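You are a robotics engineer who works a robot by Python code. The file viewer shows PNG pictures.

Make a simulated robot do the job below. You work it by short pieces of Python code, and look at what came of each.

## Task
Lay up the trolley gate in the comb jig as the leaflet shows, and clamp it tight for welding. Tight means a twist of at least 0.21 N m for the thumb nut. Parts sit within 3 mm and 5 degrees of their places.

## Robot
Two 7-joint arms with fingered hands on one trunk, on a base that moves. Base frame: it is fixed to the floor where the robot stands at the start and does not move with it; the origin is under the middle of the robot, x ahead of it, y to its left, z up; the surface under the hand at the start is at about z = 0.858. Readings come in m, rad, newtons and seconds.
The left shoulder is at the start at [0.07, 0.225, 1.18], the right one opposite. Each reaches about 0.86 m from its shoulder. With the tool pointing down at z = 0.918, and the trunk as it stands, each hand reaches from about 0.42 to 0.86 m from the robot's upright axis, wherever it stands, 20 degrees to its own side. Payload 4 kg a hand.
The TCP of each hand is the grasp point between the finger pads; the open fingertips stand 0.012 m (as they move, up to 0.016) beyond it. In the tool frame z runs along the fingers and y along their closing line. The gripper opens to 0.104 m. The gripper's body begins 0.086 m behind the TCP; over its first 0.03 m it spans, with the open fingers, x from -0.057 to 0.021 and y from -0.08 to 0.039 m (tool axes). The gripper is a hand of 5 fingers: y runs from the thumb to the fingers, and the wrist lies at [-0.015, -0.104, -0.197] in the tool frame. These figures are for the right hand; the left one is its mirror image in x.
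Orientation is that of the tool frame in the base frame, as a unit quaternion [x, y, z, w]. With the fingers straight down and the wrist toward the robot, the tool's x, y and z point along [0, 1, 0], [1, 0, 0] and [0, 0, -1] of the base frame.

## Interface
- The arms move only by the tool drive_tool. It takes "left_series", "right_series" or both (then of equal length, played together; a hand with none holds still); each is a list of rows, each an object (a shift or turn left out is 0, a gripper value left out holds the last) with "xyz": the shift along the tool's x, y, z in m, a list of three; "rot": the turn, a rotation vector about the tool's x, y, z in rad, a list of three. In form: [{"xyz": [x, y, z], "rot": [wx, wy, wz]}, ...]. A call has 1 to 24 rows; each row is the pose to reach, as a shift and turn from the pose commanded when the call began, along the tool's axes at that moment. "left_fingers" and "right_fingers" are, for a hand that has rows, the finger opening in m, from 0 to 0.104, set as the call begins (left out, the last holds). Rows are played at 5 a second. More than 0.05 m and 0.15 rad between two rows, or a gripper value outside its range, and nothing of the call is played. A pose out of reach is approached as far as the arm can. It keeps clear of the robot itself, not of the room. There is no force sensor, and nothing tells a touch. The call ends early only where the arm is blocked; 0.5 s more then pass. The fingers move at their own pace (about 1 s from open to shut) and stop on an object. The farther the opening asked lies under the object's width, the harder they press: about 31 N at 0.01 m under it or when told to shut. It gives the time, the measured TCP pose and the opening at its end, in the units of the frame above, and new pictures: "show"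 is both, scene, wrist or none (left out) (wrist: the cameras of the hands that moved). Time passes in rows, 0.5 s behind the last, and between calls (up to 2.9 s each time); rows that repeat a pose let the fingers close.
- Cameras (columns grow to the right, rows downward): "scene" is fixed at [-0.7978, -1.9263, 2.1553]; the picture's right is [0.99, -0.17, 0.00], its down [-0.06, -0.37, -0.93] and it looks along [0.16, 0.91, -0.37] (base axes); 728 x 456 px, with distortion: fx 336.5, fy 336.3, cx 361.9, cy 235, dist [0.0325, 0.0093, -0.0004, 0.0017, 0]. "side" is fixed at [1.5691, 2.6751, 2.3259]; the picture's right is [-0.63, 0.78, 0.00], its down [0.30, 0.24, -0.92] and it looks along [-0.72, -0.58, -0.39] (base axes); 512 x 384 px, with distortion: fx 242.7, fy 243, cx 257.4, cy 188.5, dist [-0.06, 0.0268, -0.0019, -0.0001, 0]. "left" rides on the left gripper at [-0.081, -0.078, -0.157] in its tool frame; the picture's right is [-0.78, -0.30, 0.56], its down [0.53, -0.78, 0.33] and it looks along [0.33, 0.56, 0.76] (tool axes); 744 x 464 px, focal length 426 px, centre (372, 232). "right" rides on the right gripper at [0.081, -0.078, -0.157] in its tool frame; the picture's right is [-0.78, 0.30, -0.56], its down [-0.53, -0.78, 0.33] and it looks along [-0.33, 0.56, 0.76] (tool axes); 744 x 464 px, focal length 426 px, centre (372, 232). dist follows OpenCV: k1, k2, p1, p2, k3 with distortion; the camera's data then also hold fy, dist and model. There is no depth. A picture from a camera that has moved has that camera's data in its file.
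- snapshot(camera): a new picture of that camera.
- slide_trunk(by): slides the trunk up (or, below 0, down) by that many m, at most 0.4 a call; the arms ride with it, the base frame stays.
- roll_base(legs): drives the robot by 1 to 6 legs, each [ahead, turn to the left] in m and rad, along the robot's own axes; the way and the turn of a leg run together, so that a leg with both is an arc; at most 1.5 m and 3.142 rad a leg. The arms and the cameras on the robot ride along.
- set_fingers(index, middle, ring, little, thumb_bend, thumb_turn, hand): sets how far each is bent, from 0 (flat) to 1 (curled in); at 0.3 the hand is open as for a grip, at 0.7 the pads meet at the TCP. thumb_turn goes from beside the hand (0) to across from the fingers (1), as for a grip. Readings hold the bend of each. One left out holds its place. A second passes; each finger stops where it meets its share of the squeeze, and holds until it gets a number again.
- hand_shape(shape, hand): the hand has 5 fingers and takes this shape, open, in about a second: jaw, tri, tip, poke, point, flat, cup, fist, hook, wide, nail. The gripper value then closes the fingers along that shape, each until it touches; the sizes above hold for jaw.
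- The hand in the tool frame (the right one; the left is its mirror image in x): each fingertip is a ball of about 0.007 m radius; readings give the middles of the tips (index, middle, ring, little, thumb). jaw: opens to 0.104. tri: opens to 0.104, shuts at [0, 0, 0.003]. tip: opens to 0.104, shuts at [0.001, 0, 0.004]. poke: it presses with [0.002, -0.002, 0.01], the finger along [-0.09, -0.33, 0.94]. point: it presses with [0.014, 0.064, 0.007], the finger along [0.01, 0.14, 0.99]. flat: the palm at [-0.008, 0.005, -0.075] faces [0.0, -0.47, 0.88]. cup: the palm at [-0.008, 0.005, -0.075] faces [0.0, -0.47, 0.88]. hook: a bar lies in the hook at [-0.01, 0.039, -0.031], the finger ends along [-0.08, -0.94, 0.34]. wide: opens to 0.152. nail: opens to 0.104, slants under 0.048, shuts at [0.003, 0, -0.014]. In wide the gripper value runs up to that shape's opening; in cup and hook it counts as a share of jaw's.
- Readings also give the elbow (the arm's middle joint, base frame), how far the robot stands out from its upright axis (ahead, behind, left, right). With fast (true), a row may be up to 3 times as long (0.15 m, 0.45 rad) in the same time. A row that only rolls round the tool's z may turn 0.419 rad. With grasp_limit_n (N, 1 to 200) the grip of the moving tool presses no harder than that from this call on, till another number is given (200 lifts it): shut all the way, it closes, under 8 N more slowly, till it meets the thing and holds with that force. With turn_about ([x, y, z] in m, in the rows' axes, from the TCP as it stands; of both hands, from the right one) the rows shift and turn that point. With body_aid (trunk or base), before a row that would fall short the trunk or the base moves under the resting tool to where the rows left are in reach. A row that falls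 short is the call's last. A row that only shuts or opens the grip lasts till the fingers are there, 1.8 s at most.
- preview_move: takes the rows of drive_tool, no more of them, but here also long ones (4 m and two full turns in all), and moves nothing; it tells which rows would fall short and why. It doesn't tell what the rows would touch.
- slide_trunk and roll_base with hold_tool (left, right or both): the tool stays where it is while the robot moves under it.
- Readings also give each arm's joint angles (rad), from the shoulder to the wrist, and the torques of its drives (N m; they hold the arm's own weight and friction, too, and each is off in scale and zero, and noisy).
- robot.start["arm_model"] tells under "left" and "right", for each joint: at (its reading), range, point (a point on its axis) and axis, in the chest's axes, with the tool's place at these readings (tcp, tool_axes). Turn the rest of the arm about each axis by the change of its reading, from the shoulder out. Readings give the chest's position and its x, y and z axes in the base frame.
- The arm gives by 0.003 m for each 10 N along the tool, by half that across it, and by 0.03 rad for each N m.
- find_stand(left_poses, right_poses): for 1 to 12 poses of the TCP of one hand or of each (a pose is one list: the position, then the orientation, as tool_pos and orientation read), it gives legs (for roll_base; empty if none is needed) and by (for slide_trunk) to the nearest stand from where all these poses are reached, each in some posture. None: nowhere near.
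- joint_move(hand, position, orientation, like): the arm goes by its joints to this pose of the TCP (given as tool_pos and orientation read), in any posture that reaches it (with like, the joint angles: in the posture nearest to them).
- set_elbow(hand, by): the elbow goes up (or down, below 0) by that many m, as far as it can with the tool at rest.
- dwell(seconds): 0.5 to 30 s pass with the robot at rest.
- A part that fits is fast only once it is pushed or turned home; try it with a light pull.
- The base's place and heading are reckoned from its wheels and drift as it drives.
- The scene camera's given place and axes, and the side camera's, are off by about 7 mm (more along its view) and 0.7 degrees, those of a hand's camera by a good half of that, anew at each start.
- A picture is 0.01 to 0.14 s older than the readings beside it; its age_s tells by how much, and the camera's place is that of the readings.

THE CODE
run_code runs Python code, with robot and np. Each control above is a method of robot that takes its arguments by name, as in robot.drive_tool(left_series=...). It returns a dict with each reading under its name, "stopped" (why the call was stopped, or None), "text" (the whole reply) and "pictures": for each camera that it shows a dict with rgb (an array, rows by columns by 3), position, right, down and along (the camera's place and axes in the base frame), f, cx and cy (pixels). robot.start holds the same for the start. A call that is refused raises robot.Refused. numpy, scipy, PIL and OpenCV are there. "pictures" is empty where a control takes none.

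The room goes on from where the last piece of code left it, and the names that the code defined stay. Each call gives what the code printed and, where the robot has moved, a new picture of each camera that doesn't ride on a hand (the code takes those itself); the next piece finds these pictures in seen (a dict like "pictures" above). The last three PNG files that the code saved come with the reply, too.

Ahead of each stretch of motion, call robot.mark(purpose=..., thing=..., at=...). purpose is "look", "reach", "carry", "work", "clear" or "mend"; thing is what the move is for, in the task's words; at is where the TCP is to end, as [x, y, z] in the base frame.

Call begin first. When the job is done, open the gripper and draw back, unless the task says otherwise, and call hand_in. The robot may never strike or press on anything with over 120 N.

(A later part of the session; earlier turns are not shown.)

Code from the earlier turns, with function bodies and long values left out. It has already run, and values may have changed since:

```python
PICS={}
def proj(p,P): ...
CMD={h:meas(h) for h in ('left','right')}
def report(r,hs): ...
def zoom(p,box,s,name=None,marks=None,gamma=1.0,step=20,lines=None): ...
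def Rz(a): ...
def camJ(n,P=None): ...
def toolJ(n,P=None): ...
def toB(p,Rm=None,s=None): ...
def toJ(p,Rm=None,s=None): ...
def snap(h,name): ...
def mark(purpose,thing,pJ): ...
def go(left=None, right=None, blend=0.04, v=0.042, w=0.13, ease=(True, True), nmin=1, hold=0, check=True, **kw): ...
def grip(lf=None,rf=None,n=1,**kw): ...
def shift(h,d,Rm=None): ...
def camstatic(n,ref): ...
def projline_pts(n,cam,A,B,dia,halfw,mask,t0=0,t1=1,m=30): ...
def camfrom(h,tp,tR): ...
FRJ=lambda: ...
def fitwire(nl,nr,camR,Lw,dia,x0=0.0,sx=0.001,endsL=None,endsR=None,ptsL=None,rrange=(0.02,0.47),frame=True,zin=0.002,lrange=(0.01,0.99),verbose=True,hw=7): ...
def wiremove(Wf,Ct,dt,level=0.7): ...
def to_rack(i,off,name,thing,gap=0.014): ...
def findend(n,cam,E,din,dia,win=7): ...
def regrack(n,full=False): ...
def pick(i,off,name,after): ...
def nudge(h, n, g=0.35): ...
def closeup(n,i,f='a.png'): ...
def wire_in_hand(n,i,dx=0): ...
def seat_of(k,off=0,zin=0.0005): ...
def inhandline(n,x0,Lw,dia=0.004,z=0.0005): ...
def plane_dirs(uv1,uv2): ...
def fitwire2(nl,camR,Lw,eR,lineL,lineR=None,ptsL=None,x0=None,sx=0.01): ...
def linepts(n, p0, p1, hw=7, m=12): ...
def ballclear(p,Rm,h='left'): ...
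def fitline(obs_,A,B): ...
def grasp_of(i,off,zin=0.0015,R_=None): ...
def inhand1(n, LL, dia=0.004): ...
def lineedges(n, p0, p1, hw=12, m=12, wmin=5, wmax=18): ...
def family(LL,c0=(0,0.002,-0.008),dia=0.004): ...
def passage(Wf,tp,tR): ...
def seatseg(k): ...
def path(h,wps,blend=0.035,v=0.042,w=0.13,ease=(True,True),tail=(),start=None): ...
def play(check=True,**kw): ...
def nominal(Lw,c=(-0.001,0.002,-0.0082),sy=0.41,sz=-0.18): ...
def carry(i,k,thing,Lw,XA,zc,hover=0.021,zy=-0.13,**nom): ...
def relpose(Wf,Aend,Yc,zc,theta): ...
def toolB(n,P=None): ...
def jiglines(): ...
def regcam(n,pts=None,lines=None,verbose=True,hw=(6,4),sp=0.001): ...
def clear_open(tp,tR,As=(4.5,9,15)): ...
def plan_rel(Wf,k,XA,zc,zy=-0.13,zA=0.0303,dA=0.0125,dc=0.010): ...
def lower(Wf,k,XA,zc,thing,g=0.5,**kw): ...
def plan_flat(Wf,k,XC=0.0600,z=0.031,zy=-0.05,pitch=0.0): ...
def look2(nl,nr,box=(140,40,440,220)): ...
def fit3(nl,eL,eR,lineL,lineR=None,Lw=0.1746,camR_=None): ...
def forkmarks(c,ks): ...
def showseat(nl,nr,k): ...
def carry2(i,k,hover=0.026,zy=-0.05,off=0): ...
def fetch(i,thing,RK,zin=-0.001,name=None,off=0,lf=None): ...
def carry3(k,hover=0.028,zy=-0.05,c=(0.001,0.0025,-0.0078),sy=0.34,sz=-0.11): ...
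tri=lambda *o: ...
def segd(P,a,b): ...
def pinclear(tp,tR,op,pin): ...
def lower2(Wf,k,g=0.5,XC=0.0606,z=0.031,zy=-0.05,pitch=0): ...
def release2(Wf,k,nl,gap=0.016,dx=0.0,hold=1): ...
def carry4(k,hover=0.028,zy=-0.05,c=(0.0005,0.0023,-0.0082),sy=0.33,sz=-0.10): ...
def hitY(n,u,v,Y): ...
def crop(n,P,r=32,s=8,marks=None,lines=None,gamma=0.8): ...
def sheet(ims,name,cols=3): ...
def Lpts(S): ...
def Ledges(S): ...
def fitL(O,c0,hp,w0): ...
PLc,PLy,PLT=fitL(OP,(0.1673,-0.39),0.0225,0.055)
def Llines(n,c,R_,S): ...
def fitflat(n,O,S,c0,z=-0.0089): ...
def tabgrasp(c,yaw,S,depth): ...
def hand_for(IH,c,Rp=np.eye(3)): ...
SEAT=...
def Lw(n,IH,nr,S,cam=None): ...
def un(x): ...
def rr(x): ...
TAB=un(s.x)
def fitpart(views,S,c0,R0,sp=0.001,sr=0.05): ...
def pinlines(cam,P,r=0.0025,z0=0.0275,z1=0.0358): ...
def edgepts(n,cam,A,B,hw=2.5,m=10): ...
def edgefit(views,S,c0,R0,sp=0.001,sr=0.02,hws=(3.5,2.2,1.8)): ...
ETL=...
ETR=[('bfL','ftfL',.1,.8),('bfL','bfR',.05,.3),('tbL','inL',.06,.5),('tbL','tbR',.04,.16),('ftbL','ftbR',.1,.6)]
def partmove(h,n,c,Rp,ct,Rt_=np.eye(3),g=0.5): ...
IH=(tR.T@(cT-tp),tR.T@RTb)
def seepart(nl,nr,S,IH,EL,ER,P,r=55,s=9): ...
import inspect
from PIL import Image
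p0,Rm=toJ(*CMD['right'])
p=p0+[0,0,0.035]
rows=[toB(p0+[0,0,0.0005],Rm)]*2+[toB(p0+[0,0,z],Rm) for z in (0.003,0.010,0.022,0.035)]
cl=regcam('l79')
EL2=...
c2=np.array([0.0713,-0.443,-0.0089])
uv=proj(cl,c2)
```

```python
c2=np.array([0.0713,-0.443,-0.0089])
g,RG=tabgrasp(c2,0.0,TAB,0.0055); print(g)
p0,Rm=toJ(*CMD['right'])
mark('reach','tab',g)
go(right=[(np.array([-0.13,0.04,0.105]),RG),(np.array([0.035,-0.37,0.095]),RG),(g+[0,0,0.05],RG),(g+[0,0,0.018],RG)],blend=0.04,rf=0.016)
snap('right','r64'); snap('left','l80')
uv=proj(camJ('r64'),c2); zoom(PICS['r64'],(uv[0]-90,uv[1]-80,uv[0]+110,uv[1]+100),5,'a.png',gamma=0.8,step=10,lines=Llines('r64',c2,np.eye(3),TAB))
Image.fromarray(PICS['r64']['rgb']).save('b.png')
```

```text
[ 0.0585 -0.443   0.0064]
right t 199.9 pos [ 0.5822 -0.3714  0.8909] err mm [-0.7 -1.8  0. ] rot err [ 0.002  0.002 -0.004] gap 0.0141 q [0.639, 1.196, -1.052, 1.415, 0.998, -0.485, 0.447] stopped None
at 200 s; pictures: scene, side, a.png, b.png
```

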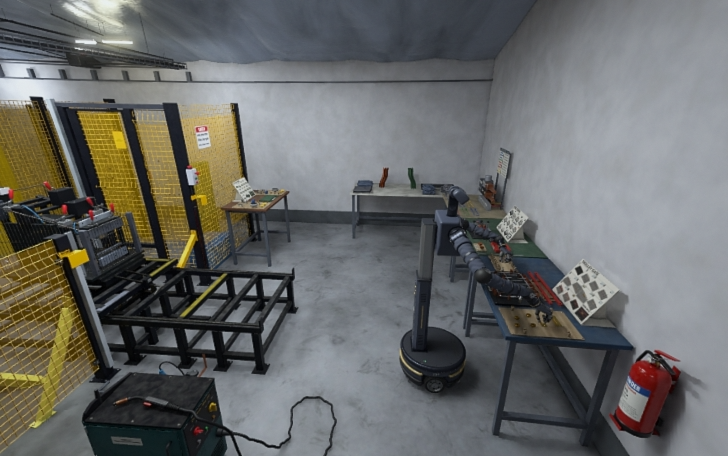

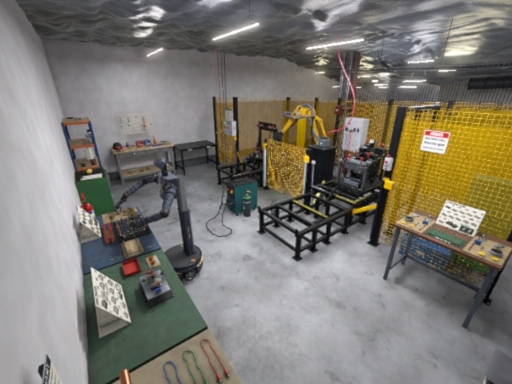

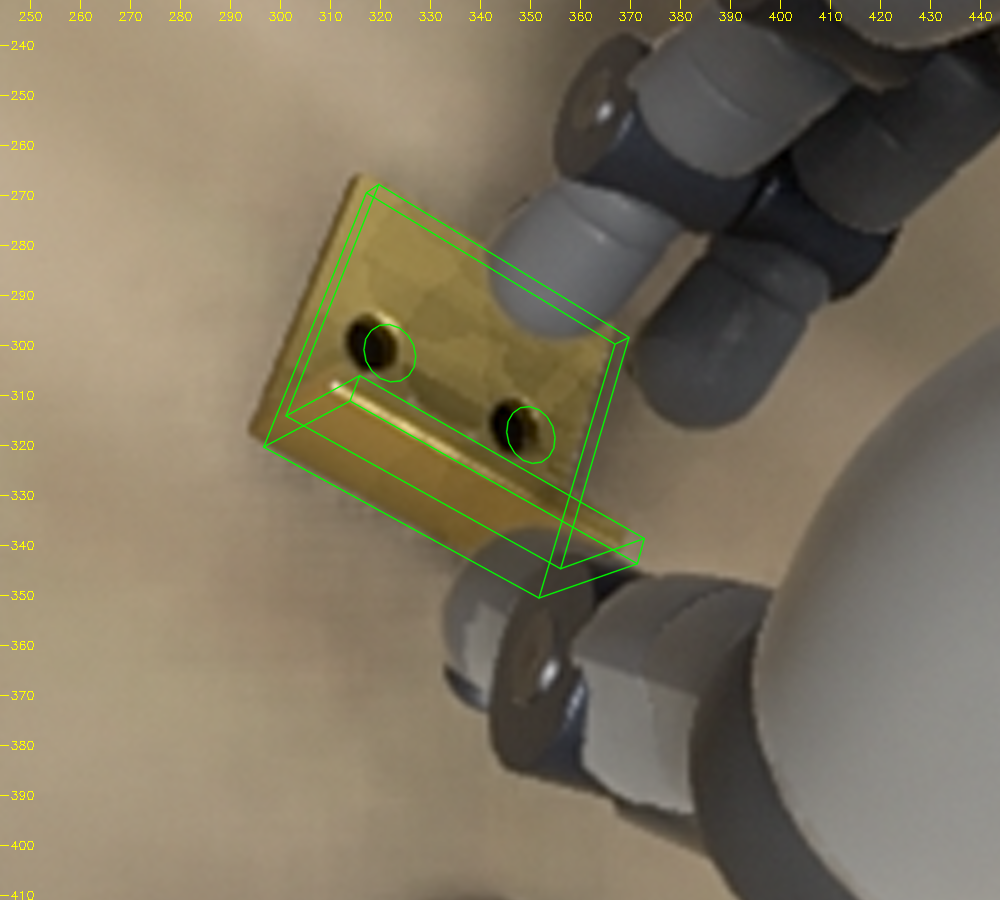

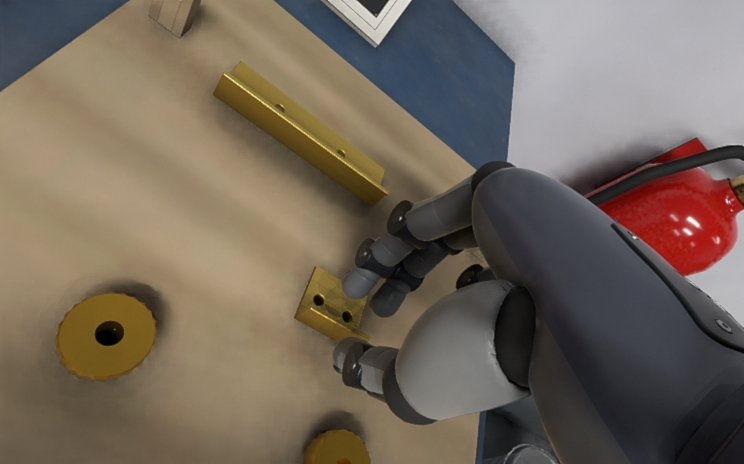

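```python
c2,y2=fitflat('r64',{'hL':(318.3,299.6),'hR':(346.8,316.3),'bfL':(293.6,317.8),'bbL':(315.8,265.8)},TAB,c2)
g,RG=tabgrasp(c2,y2,TAB,0.0055); print(g, toolJ('r64')[0], toJ(*CMD['right'])[0])
nudge('right','r64',0.4)
mark('reach','tab',g)
go(right=[(g,RG)],v=0.008,nmin=3)
snap('right','r65')
print(toolJ('r65')[0])
uv=proj(camJ('r65'),c2); zoom(PICS['r65'],(uv[0]-90,uv[1]-80,uv[0]+110,uv[1]+100),5,'a.png',gamma=0.8,step=10,lines=Llines('r65',c2,Rz(y2),TAB))
```

```text
[ 0.0715 -0.4411 -0.0214] [ 0.7 -0.5  0.4 -0.1 -0.4 -0.6 -0.7  1.4]
[ 0.0587 -0.4408  0.0064] [ 0.0582 -0.4446  0.025 ] [ 0.0585 -0.443   0.0244]
right t 201.0 pos [ 0.5823 -0.3668  0.8726] err mm [-1.3  0.7 -0.3] rot err [ 0.     0.003 -0.   ] gap 0.0141 q [0.609, 1.162, -1.045, 1.391, 0.93, -0.469, 0.506] stopped None
[ 0.0577 -0.4413  0.007 ]
at 201 s; pictures: scene, side, a.png
```

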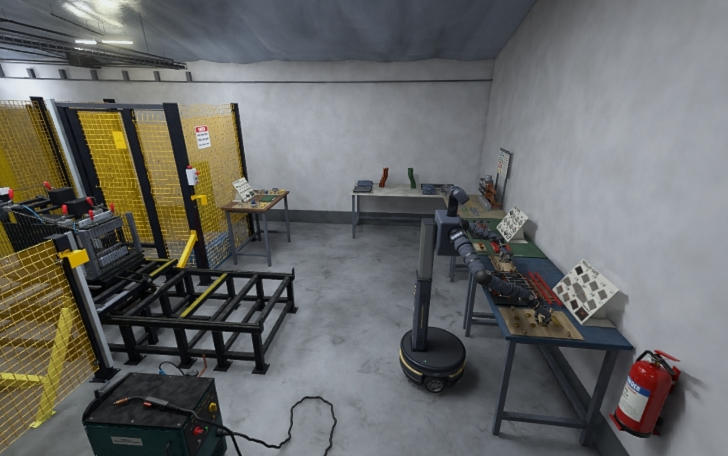

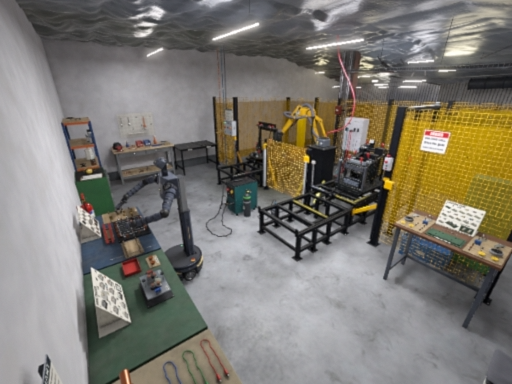

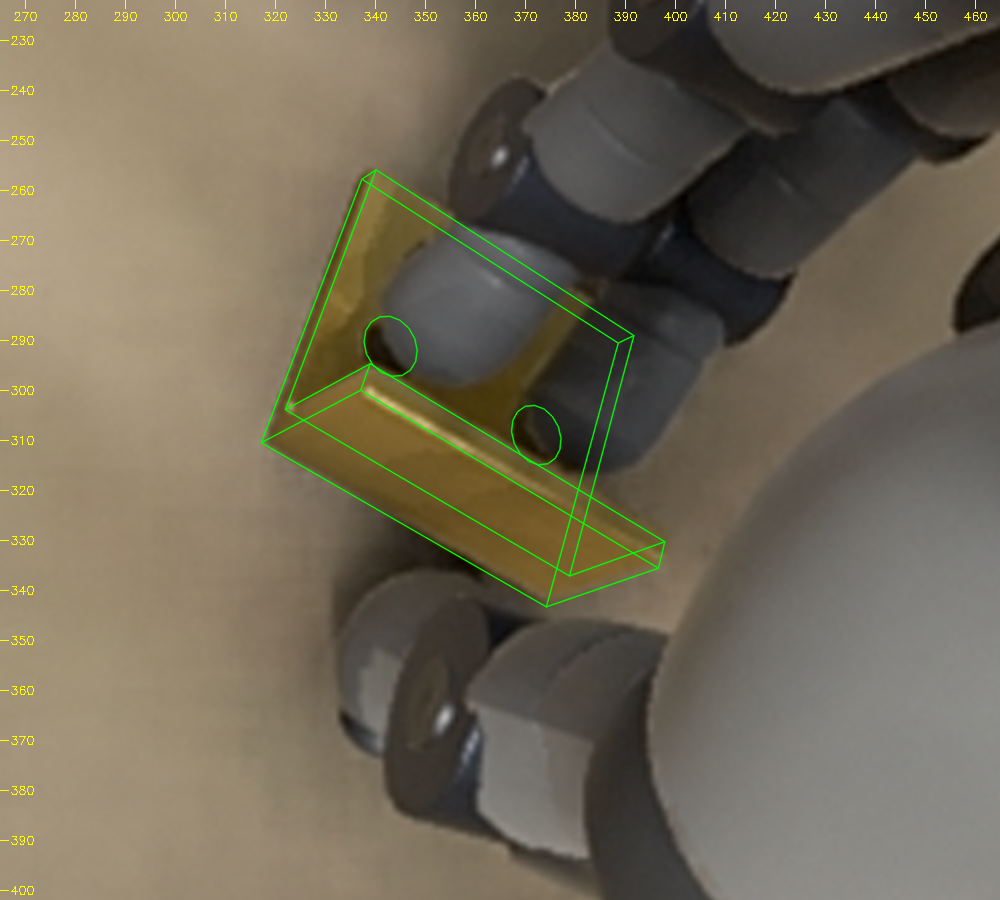

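```python
grip(rf=0.0,grasp_limit_n=8)
snap('right','r66')
tp,tR=toolJ('r66'); IH_old=IH
c,R_=edgefit([('r66',ETR)],TAB,c2+tR@[0,-0.0025,0],Rz(y2),sp=0.001,sr=0.01)
IH=(tR.T@(c-tp),tR.T@R_); print(IH[0],IH_old[0],tp)
uv=proj(camJ('r66'),c2); zoom(PICS['r66'],(uv[0]-90,uv[1]-80,uv[0]+110,uv[1]+100),5,'a.png',gamma=0.8,step=10,lines=Llines('r66',c,R_,TAB))
```

```text
right t 202.1 pos [ 0.5823 -0.3666  0.8724] err mm [-1.3  0.9 -0.5] rot err [0.    0.003 0.001] gap 0.0 q [0.609, 1.162, -1.045, 1.393, 0.93, -0.469, 0.506] stopped None
edge cost 11.9 at [  69.4 -439.8   -6.8] rot [ 0.005 -0.047 -0.002] [('bfLftfL', 0.3), ('tbLinL', 0.1), ('tbLtbR', -0.1), ('ftbLftbR', -0.1)]
[0.0015 0.0108 0.0144] [-0.0001  0.009   0.0155] [ 0.0576 -0.4411  0.0068]
at 202 s; pictures: scene, side, a.png
```

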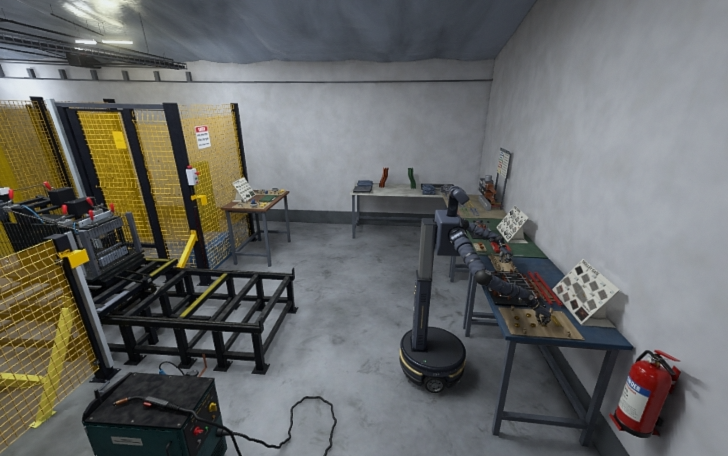

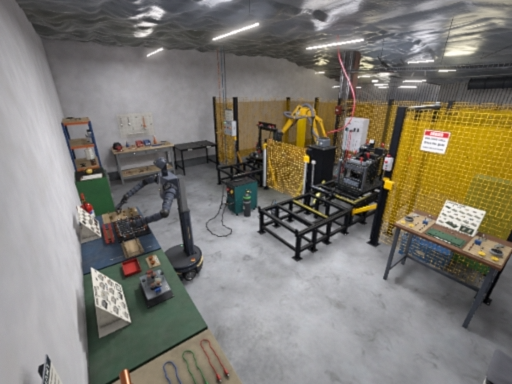

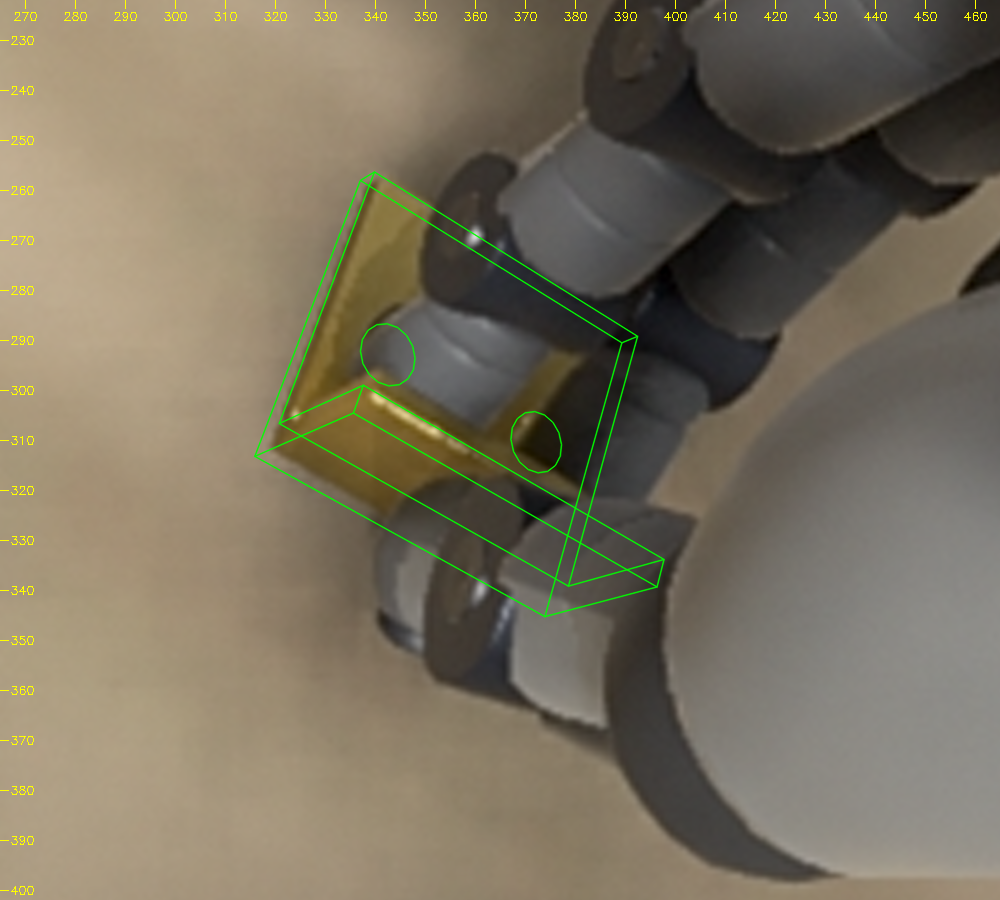

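```python
c,R_=edgefit([('r66',ETR)],TAB,c2,Rz(y2),sp=0.0004,sr=0.01)
IH=(tR.T@(c-tp),tR.T@R_); print(IH[0])
p0,Rm=toJ(*CMD['right'])
IH=(IH[0]+[0,-0.001,0],tR.T@Rz(y2))
pt,Rh=hand_for(IH,SEAT['tabR']+[0,0,0.0165]); print(pt)
mark('carry','tab',hand_for(IH,SEAT['tabR'])[0])
go(right=[(p0+[0,0,0.045],Rm),(np.array([0.0,-0.33,0.105]),Rh),(np.array([pt[0]+0.01,pt[1]-0.04,0.10]),Rh),(pt+[0,0,0.015],Rh),(pt,Rh)],blend=0.03,v=0.038)
cT,RTb=seepart('l81','r67',TAB,IH,ETL,ETR,SEAT['tabR']+[0,0,0.012],r=45,s=11)
```

```text
edge cost 6.1 at [  71.4 -440.9   -9.1] rot [-0.026  0.002 -0.031] [('bfLftfL', -0.4), ('bfLbfR', 0.0), ('tbLinL', -0.1), ('tbLtbR', 0.0), ('ftbLftbR', 0.1)]
[0.0005 0.0127 0.0168]
[-0.1433 -0.0684  0.06  ]
right t 205.6 pos [0.4833 0.0437 0.9266] err mm [-1.3 -0.7  0.1] rot err [-0.004  0.004 -0.001] gap 0.0 q [0.45, 0.654, -1.271, 2.327, -0.075, -1.656, 1.346] stopped None
edge cost 23.0 at [-131.1  -69.    44.6] rot [-0.009 -0.015  0.014] [('bbLbfL', 0.2), ('tbLtbR', -0.0), ('tbRinR', 0.3), ('ftfLftfR', 0.2), ('bfLftfL', -0.0), ('ftbRftbL', 0.4), ('ftfRftbR', 0.9), ('bfLftfL', -0.0), ('bfLbfR', -0.5), ('tbLinL', -0.0), ('tbLtbR', 0.0), ('ftbLftbR', 1.5)]
at 206 s; pictures: scene, side, a.png, b.png
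```

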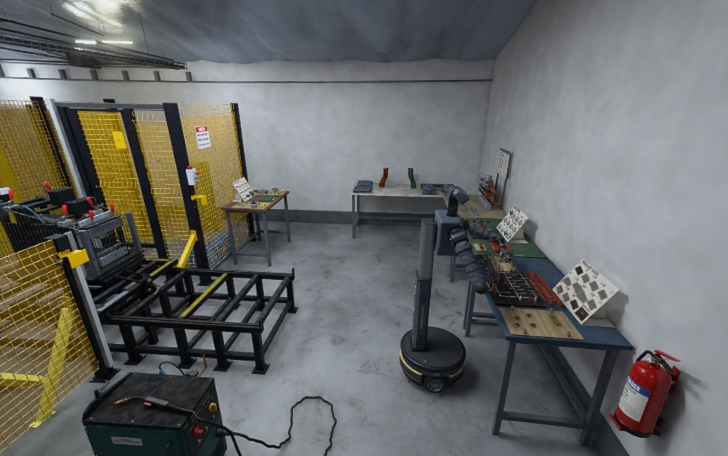

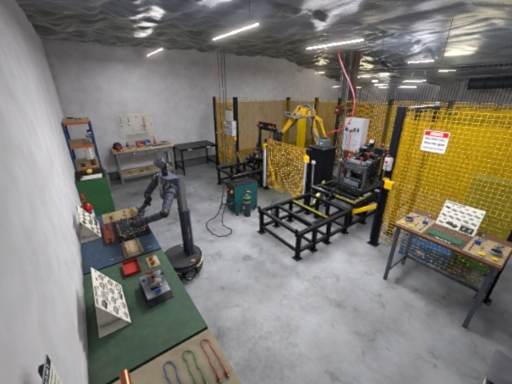

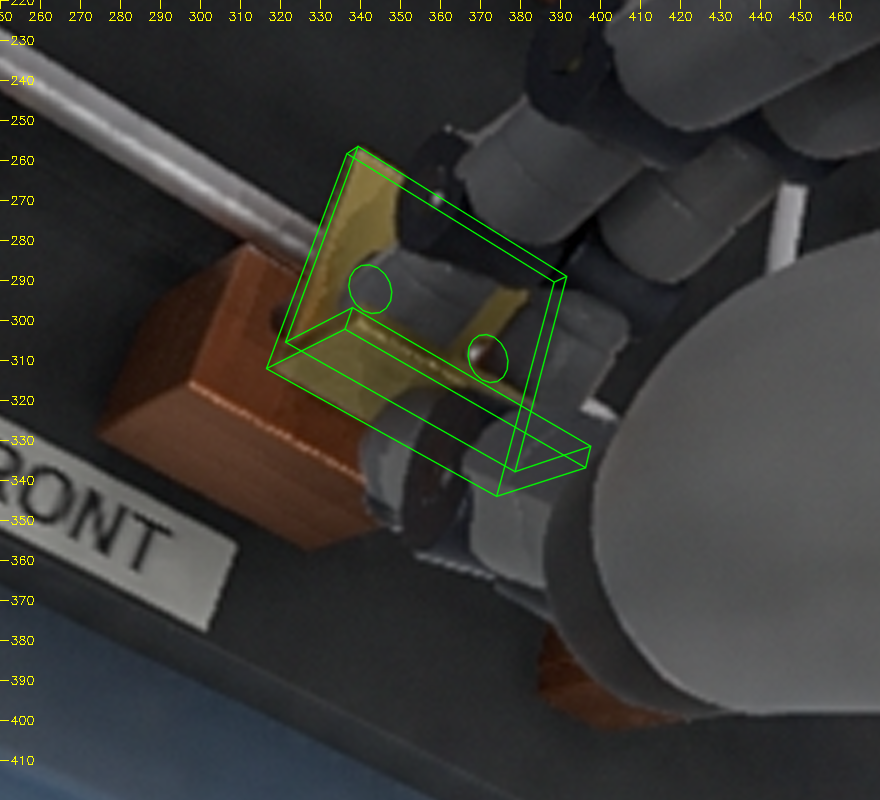

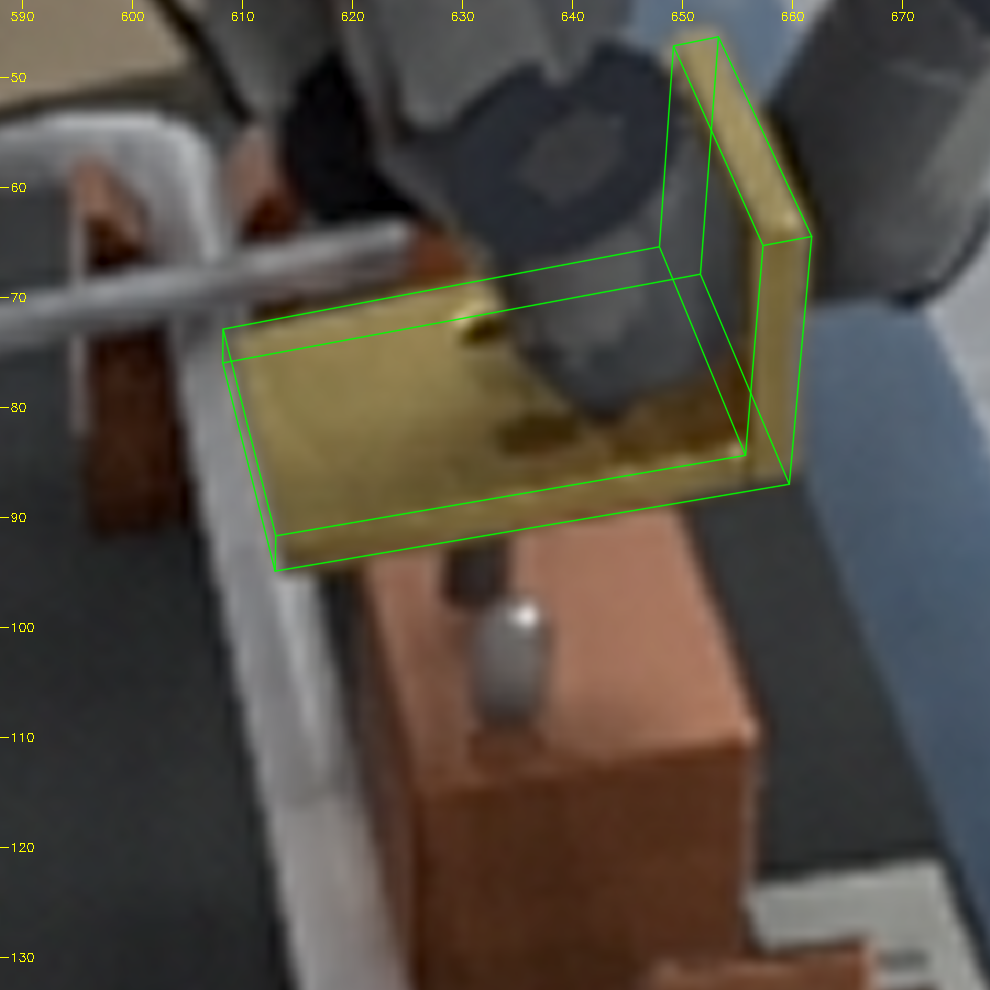

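```python
cl=camJ('l81'); cr=camJ('r67')
PR=[np.array([-0.1305,-0.0679+s*0.009]) for s in (1,-1)]
uv=proj(cl,SEAT['tabR']+[0,0,0.008]); zoom(PICS['l81'],(uv[0]-40,uv[1]-45,uv[0]+40,uv[1]+35),12,'b.png',gamma=0.8,step=10,lines=sum([pinlines(cl,P) for P in PR],[])+Llines('l81',cT,RTb,TAB)[-2:])
zoom(PICS['r67'],(280,245,400,365),8,'a.png',gamma=0.7,step=10,lines=sum([pinlines(cr,P) for P in PR],[])+Llines('r67',cT,RTb,TAB)[-2:])
regcam('l81');regcam('r67')
cT,RTb=edgefit([('l81',ETL),('r67',ETR)],TAB,cT,RTb)
cT,RTb=edgefit([('l81',ETL),('r67',ETR)],TAB,cT,RTb)
```

```text
l81 corr [-1.  -0.4 -0.1  1.4 -1.1 -0. ] lines [(22, -0.2), (12, -0.2), (24, -1.3), (12, -0.2), (25, 0.4), (25, -0.5), (25, -0.4), (13, -0.2), (25, -0.5), (25, -0.6), (14, -0.5), (5, 0.3)] pts []
r67 corr [ 0.2 -0.2  0.3 -0.8 -1.8 -0.1] lines [(8, -0.1), (11, -0.5), (14, 0.6), (8, -0.0), (23, 0.6), (25, -0.1), (25, -0.3), (5, -0.3)] pts []
edge cost 22.4 at [-131.   -69.    44.6] rot [-0.01  -0.017  0.015] [('bbLbfL', 0.2), ('tbLtbR', -0.0), ('tbRinR', 0.3), ('ftfLftfR', 0.2), ('bfLftfL', -0.1), ('ftbRftbL', 0.4), ('ftfRftbR', 0.9), ('bfLftfL', -0.1), ('bfLbfR', -0.5), ('tbLinL', -0.1), ('tbLtbR', 0.0), ('ftbLftbR', 1.4)]
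edge cost 22.5 at [-131.   -69.    44.6] rot [-0.01  -0.018  0.015] [('bbLbfL', 0.2), ('tbLtbR', -0.0), ('tbRinR', 0.3), ('ftfLftfR', 0.2), ('bfLftfL', -0.1), ('ftbRftbL', 0.4), ('ftfRftbR', 0.9), ('bfLftfL', -0.0), ('bfLbfR', -0.5), ('tbLinL', -0.1), ('tbLtbR', 0.0), ('ftbLftbR', 1.4)]
at 206 s; pictures: b.png, a.png
```

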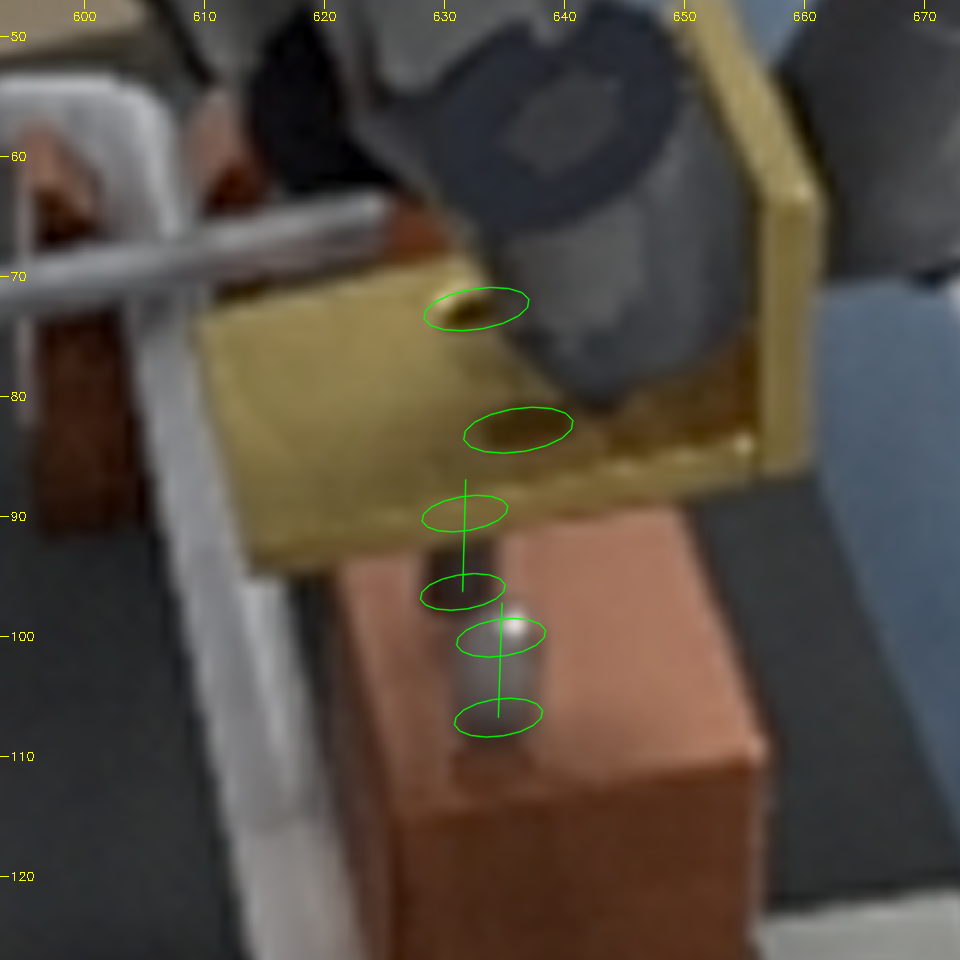

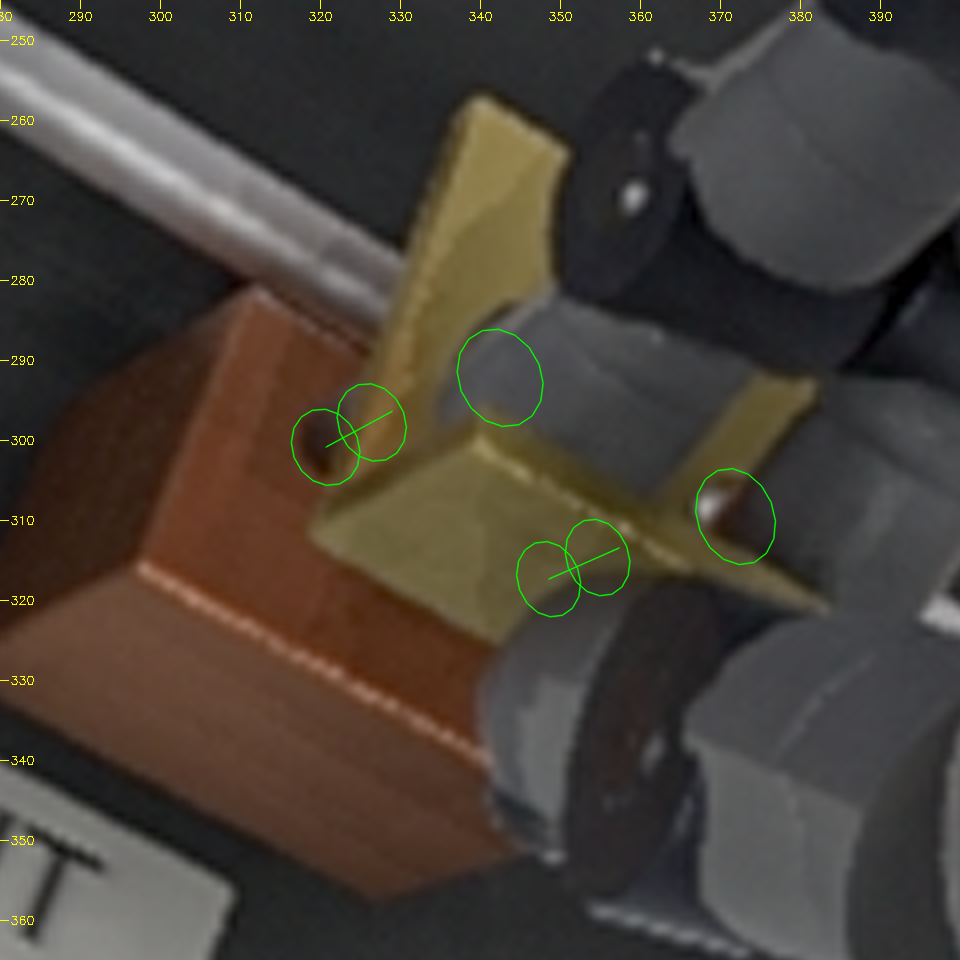

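```python
cT,RTb=fitpart([('l81',{'ftfL':(661.4,63.8),'ftbL':(656.7,64.6),'bfL':(660.2,86.2),'bbL':(613.8,95),'tbR':(609,73.8),'hL':(636.3,82.8)}),('r67',{'tbL':(340.2,256.8),'bfL':(318.7,311.6),'ftfL':(339.3,300.2)})],TAB,cT,RTb)
uv=proj(cl,SEAT['tabR']+[0,0,0.008]); zoom(PICS['l81'],(uv[0]-40,uv[1]-55,uv[0]+40,uv[1]+25),12,'b.png',gamma=0.8,step=10,lines=Llines('l81',cT,RTb,TAB))
zoom(PICS['r67'],(280,245,400,365),8,'a.png',gamma=0.7,step=10,lines=Llines('r67',cT,RTb,TAB))
```

```text
part cost 10.7 at [-131.4  -69.2   44.5] rot [ 0.015  0.022 -0.001]
at 206 s; pictures: b.png, a.png
```

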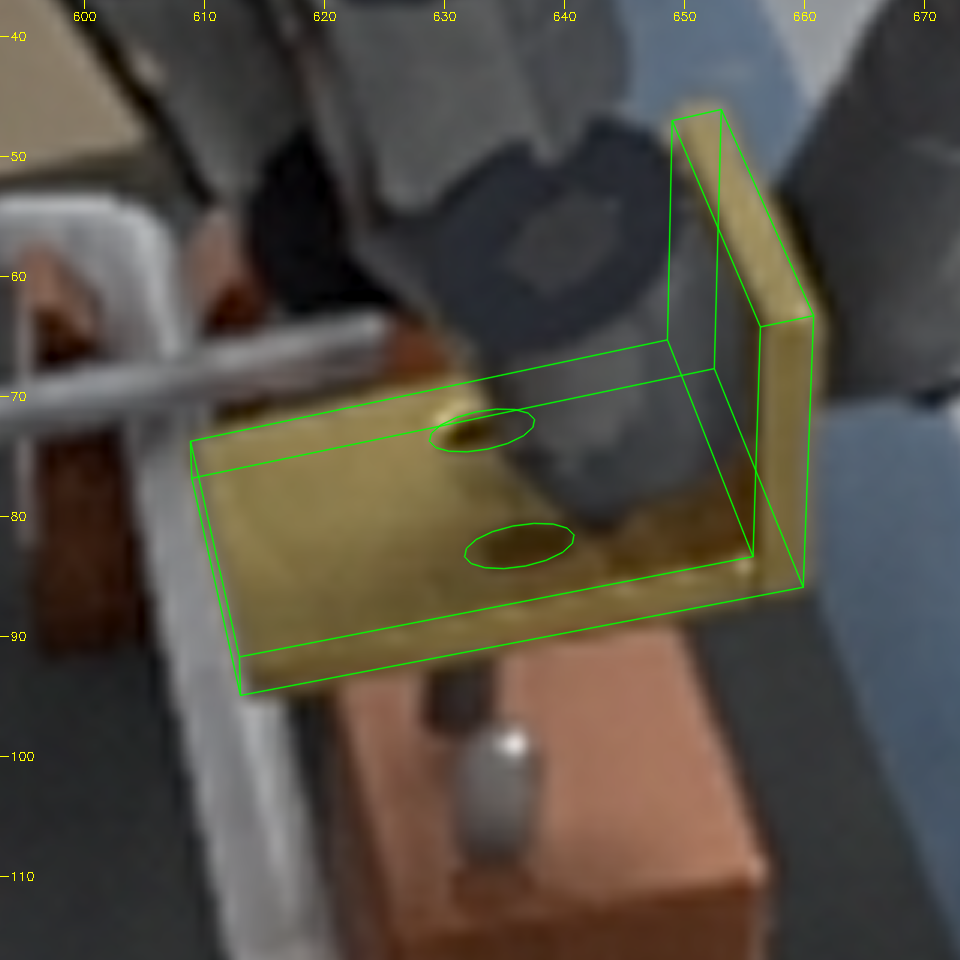

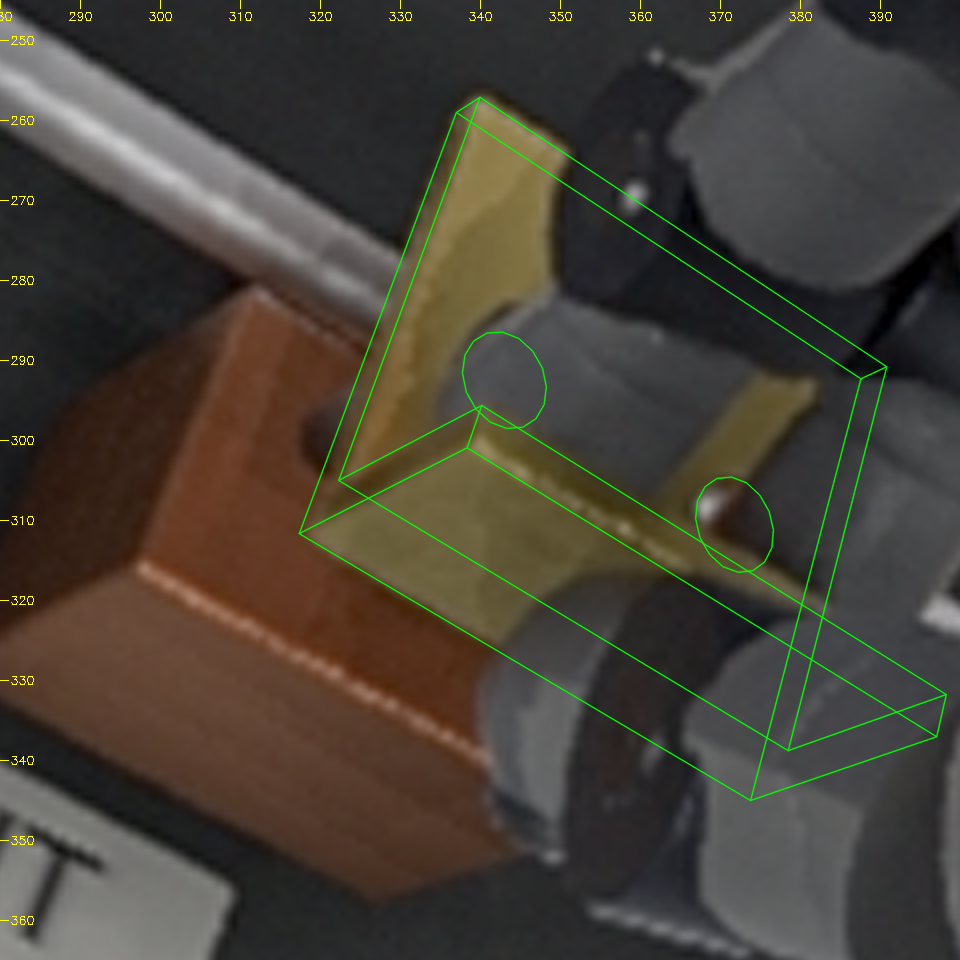

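```python
cT=np.array([-0.1313,-0.0692,0.0445]); RTb=np.eye(3)
tp,tR=toolJ('r67'); IH=(tR.T@(cT-tp),tR.T@RTb)
p,Rm=partmove('right','r67',cT,RTb,SEAT['tabR']+[0,0,0.0105],g=0.4)
go(right=[(p,Rm)],v=0.004,nmin=2)
cT,RTb=seepart('l82','r68',TAB,IH,ETL,ETR,SEAT['tabR']+[0,0,0.012],r=45,s=11)
tp,tR=toolJ('r68'); print('by hand',(tp+tR@IH[0])*1000)
```

```text
cmd-meas [ 0.9  1.2 -0.2] move [ 0.8  1.3 -6.5]
right t 206.3 pos [0.4851 0.0449 0.9209] err mm [-0.1 -0.2  0.8] rot err [-0.004  0.004 -0.001] gap 0.0 q [0.443, 0.653, -1.274, 2.306, -0.086, -1.635, 1.349] stopped None
edge cost 14.6 at [-130.   -67.5   38.2] rot [0.02  0.015 0.031] [('bbLbfL', 0.8), ('tbLtbR', -0.2), ('tbRinR', 0.1), ('ftfLftfR', 0.2), ('bfLftfL', 0.5), ('ftbRftbL', 0.1), ('ftfRftbR', 0.0), ('bfLftfL', 0.1), ('bfLbfR', 0.3), ('tbLinL', -0.4), ('tbLtbR', -0.4), ('ftbLftbR', -0.4)]
by hand [-130.1375  -67.8719   37.9744]
at 206 s; pictures: scene, side, a.png, b.png
```

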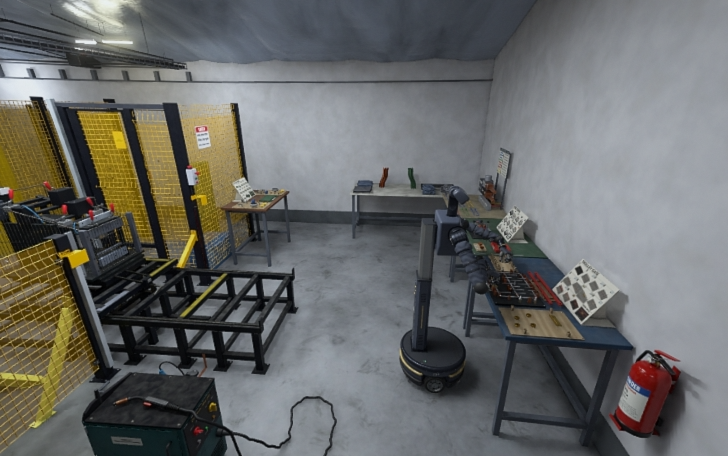

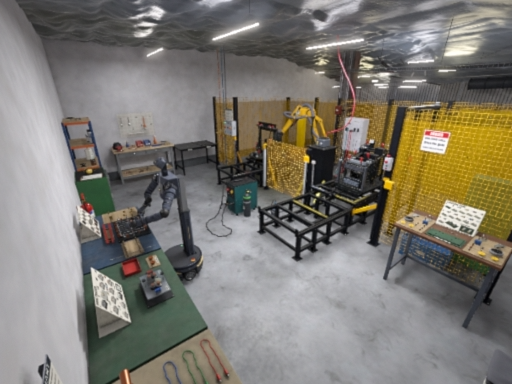

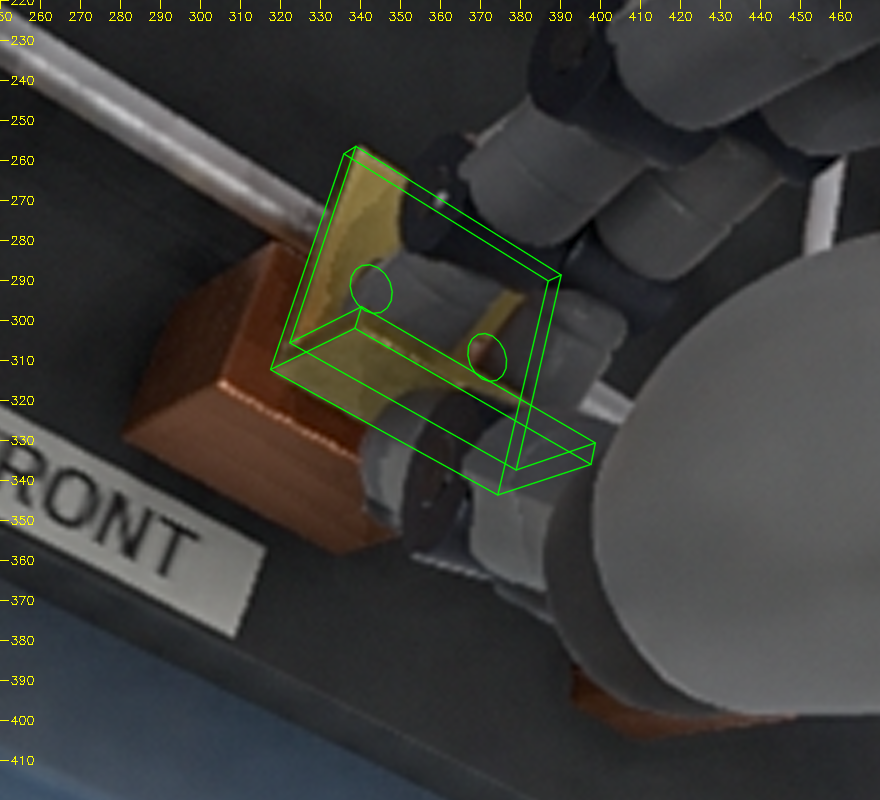

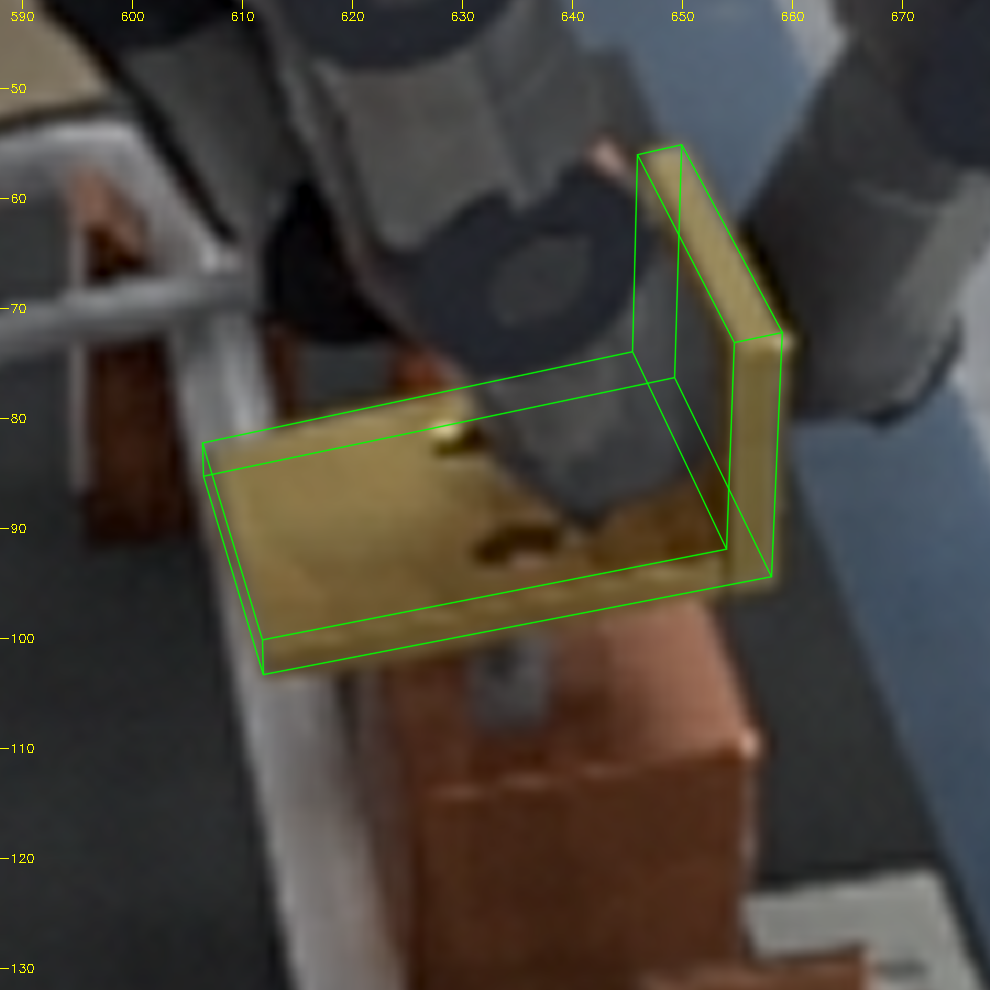

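```python
p,Rm=shift('right',[-0.0003,-0.0001,-0.0072])
go(right=[(p,Rm)],v=0.003,nmin=3)
cT,RTb=seepart('l83','r69',TAB,IH,ETL,ETR,SEAT['tabR']+[0,0,0.008],r=45,s=11)
tp,tR=toolJ('r69'); print('by hand',(tp+tR@IH[0])*1000)
```

```text
right t 207.4 pos [0.4842 0.0453 0.9127] err mm [-0.7  0.2 -0.2] rot err [-0.004  0.004 -0.001] gap 0.0 q [0.449, 0.654, -1.297, 2.288, -0.094, -1.618, 1.368] stopped None
edge cost 16.5 at [-130.1  -67.    31.3] rot [0.003 0.001 0.018] [('bbLbfL', 0.8), ('tbLtbR', -0.3), ('tbRinR', 0.1), ('ftfLftfR', 0.1), ('bfLftfL', 0.4), ('ftbRftbL', -0.1), ('ftfRftbR', 0.0), ('bfLftfL', 0.1), ('bfLbfR', 0.5), ('tbLinL', -0.4), ('tbLtbR', -0.5), ('ftbLftbR', -0.4)]
by hand [-130.3688  -66.9542   30.8835]
at 207 s; pictures: scene, side, a.png, b.png
```

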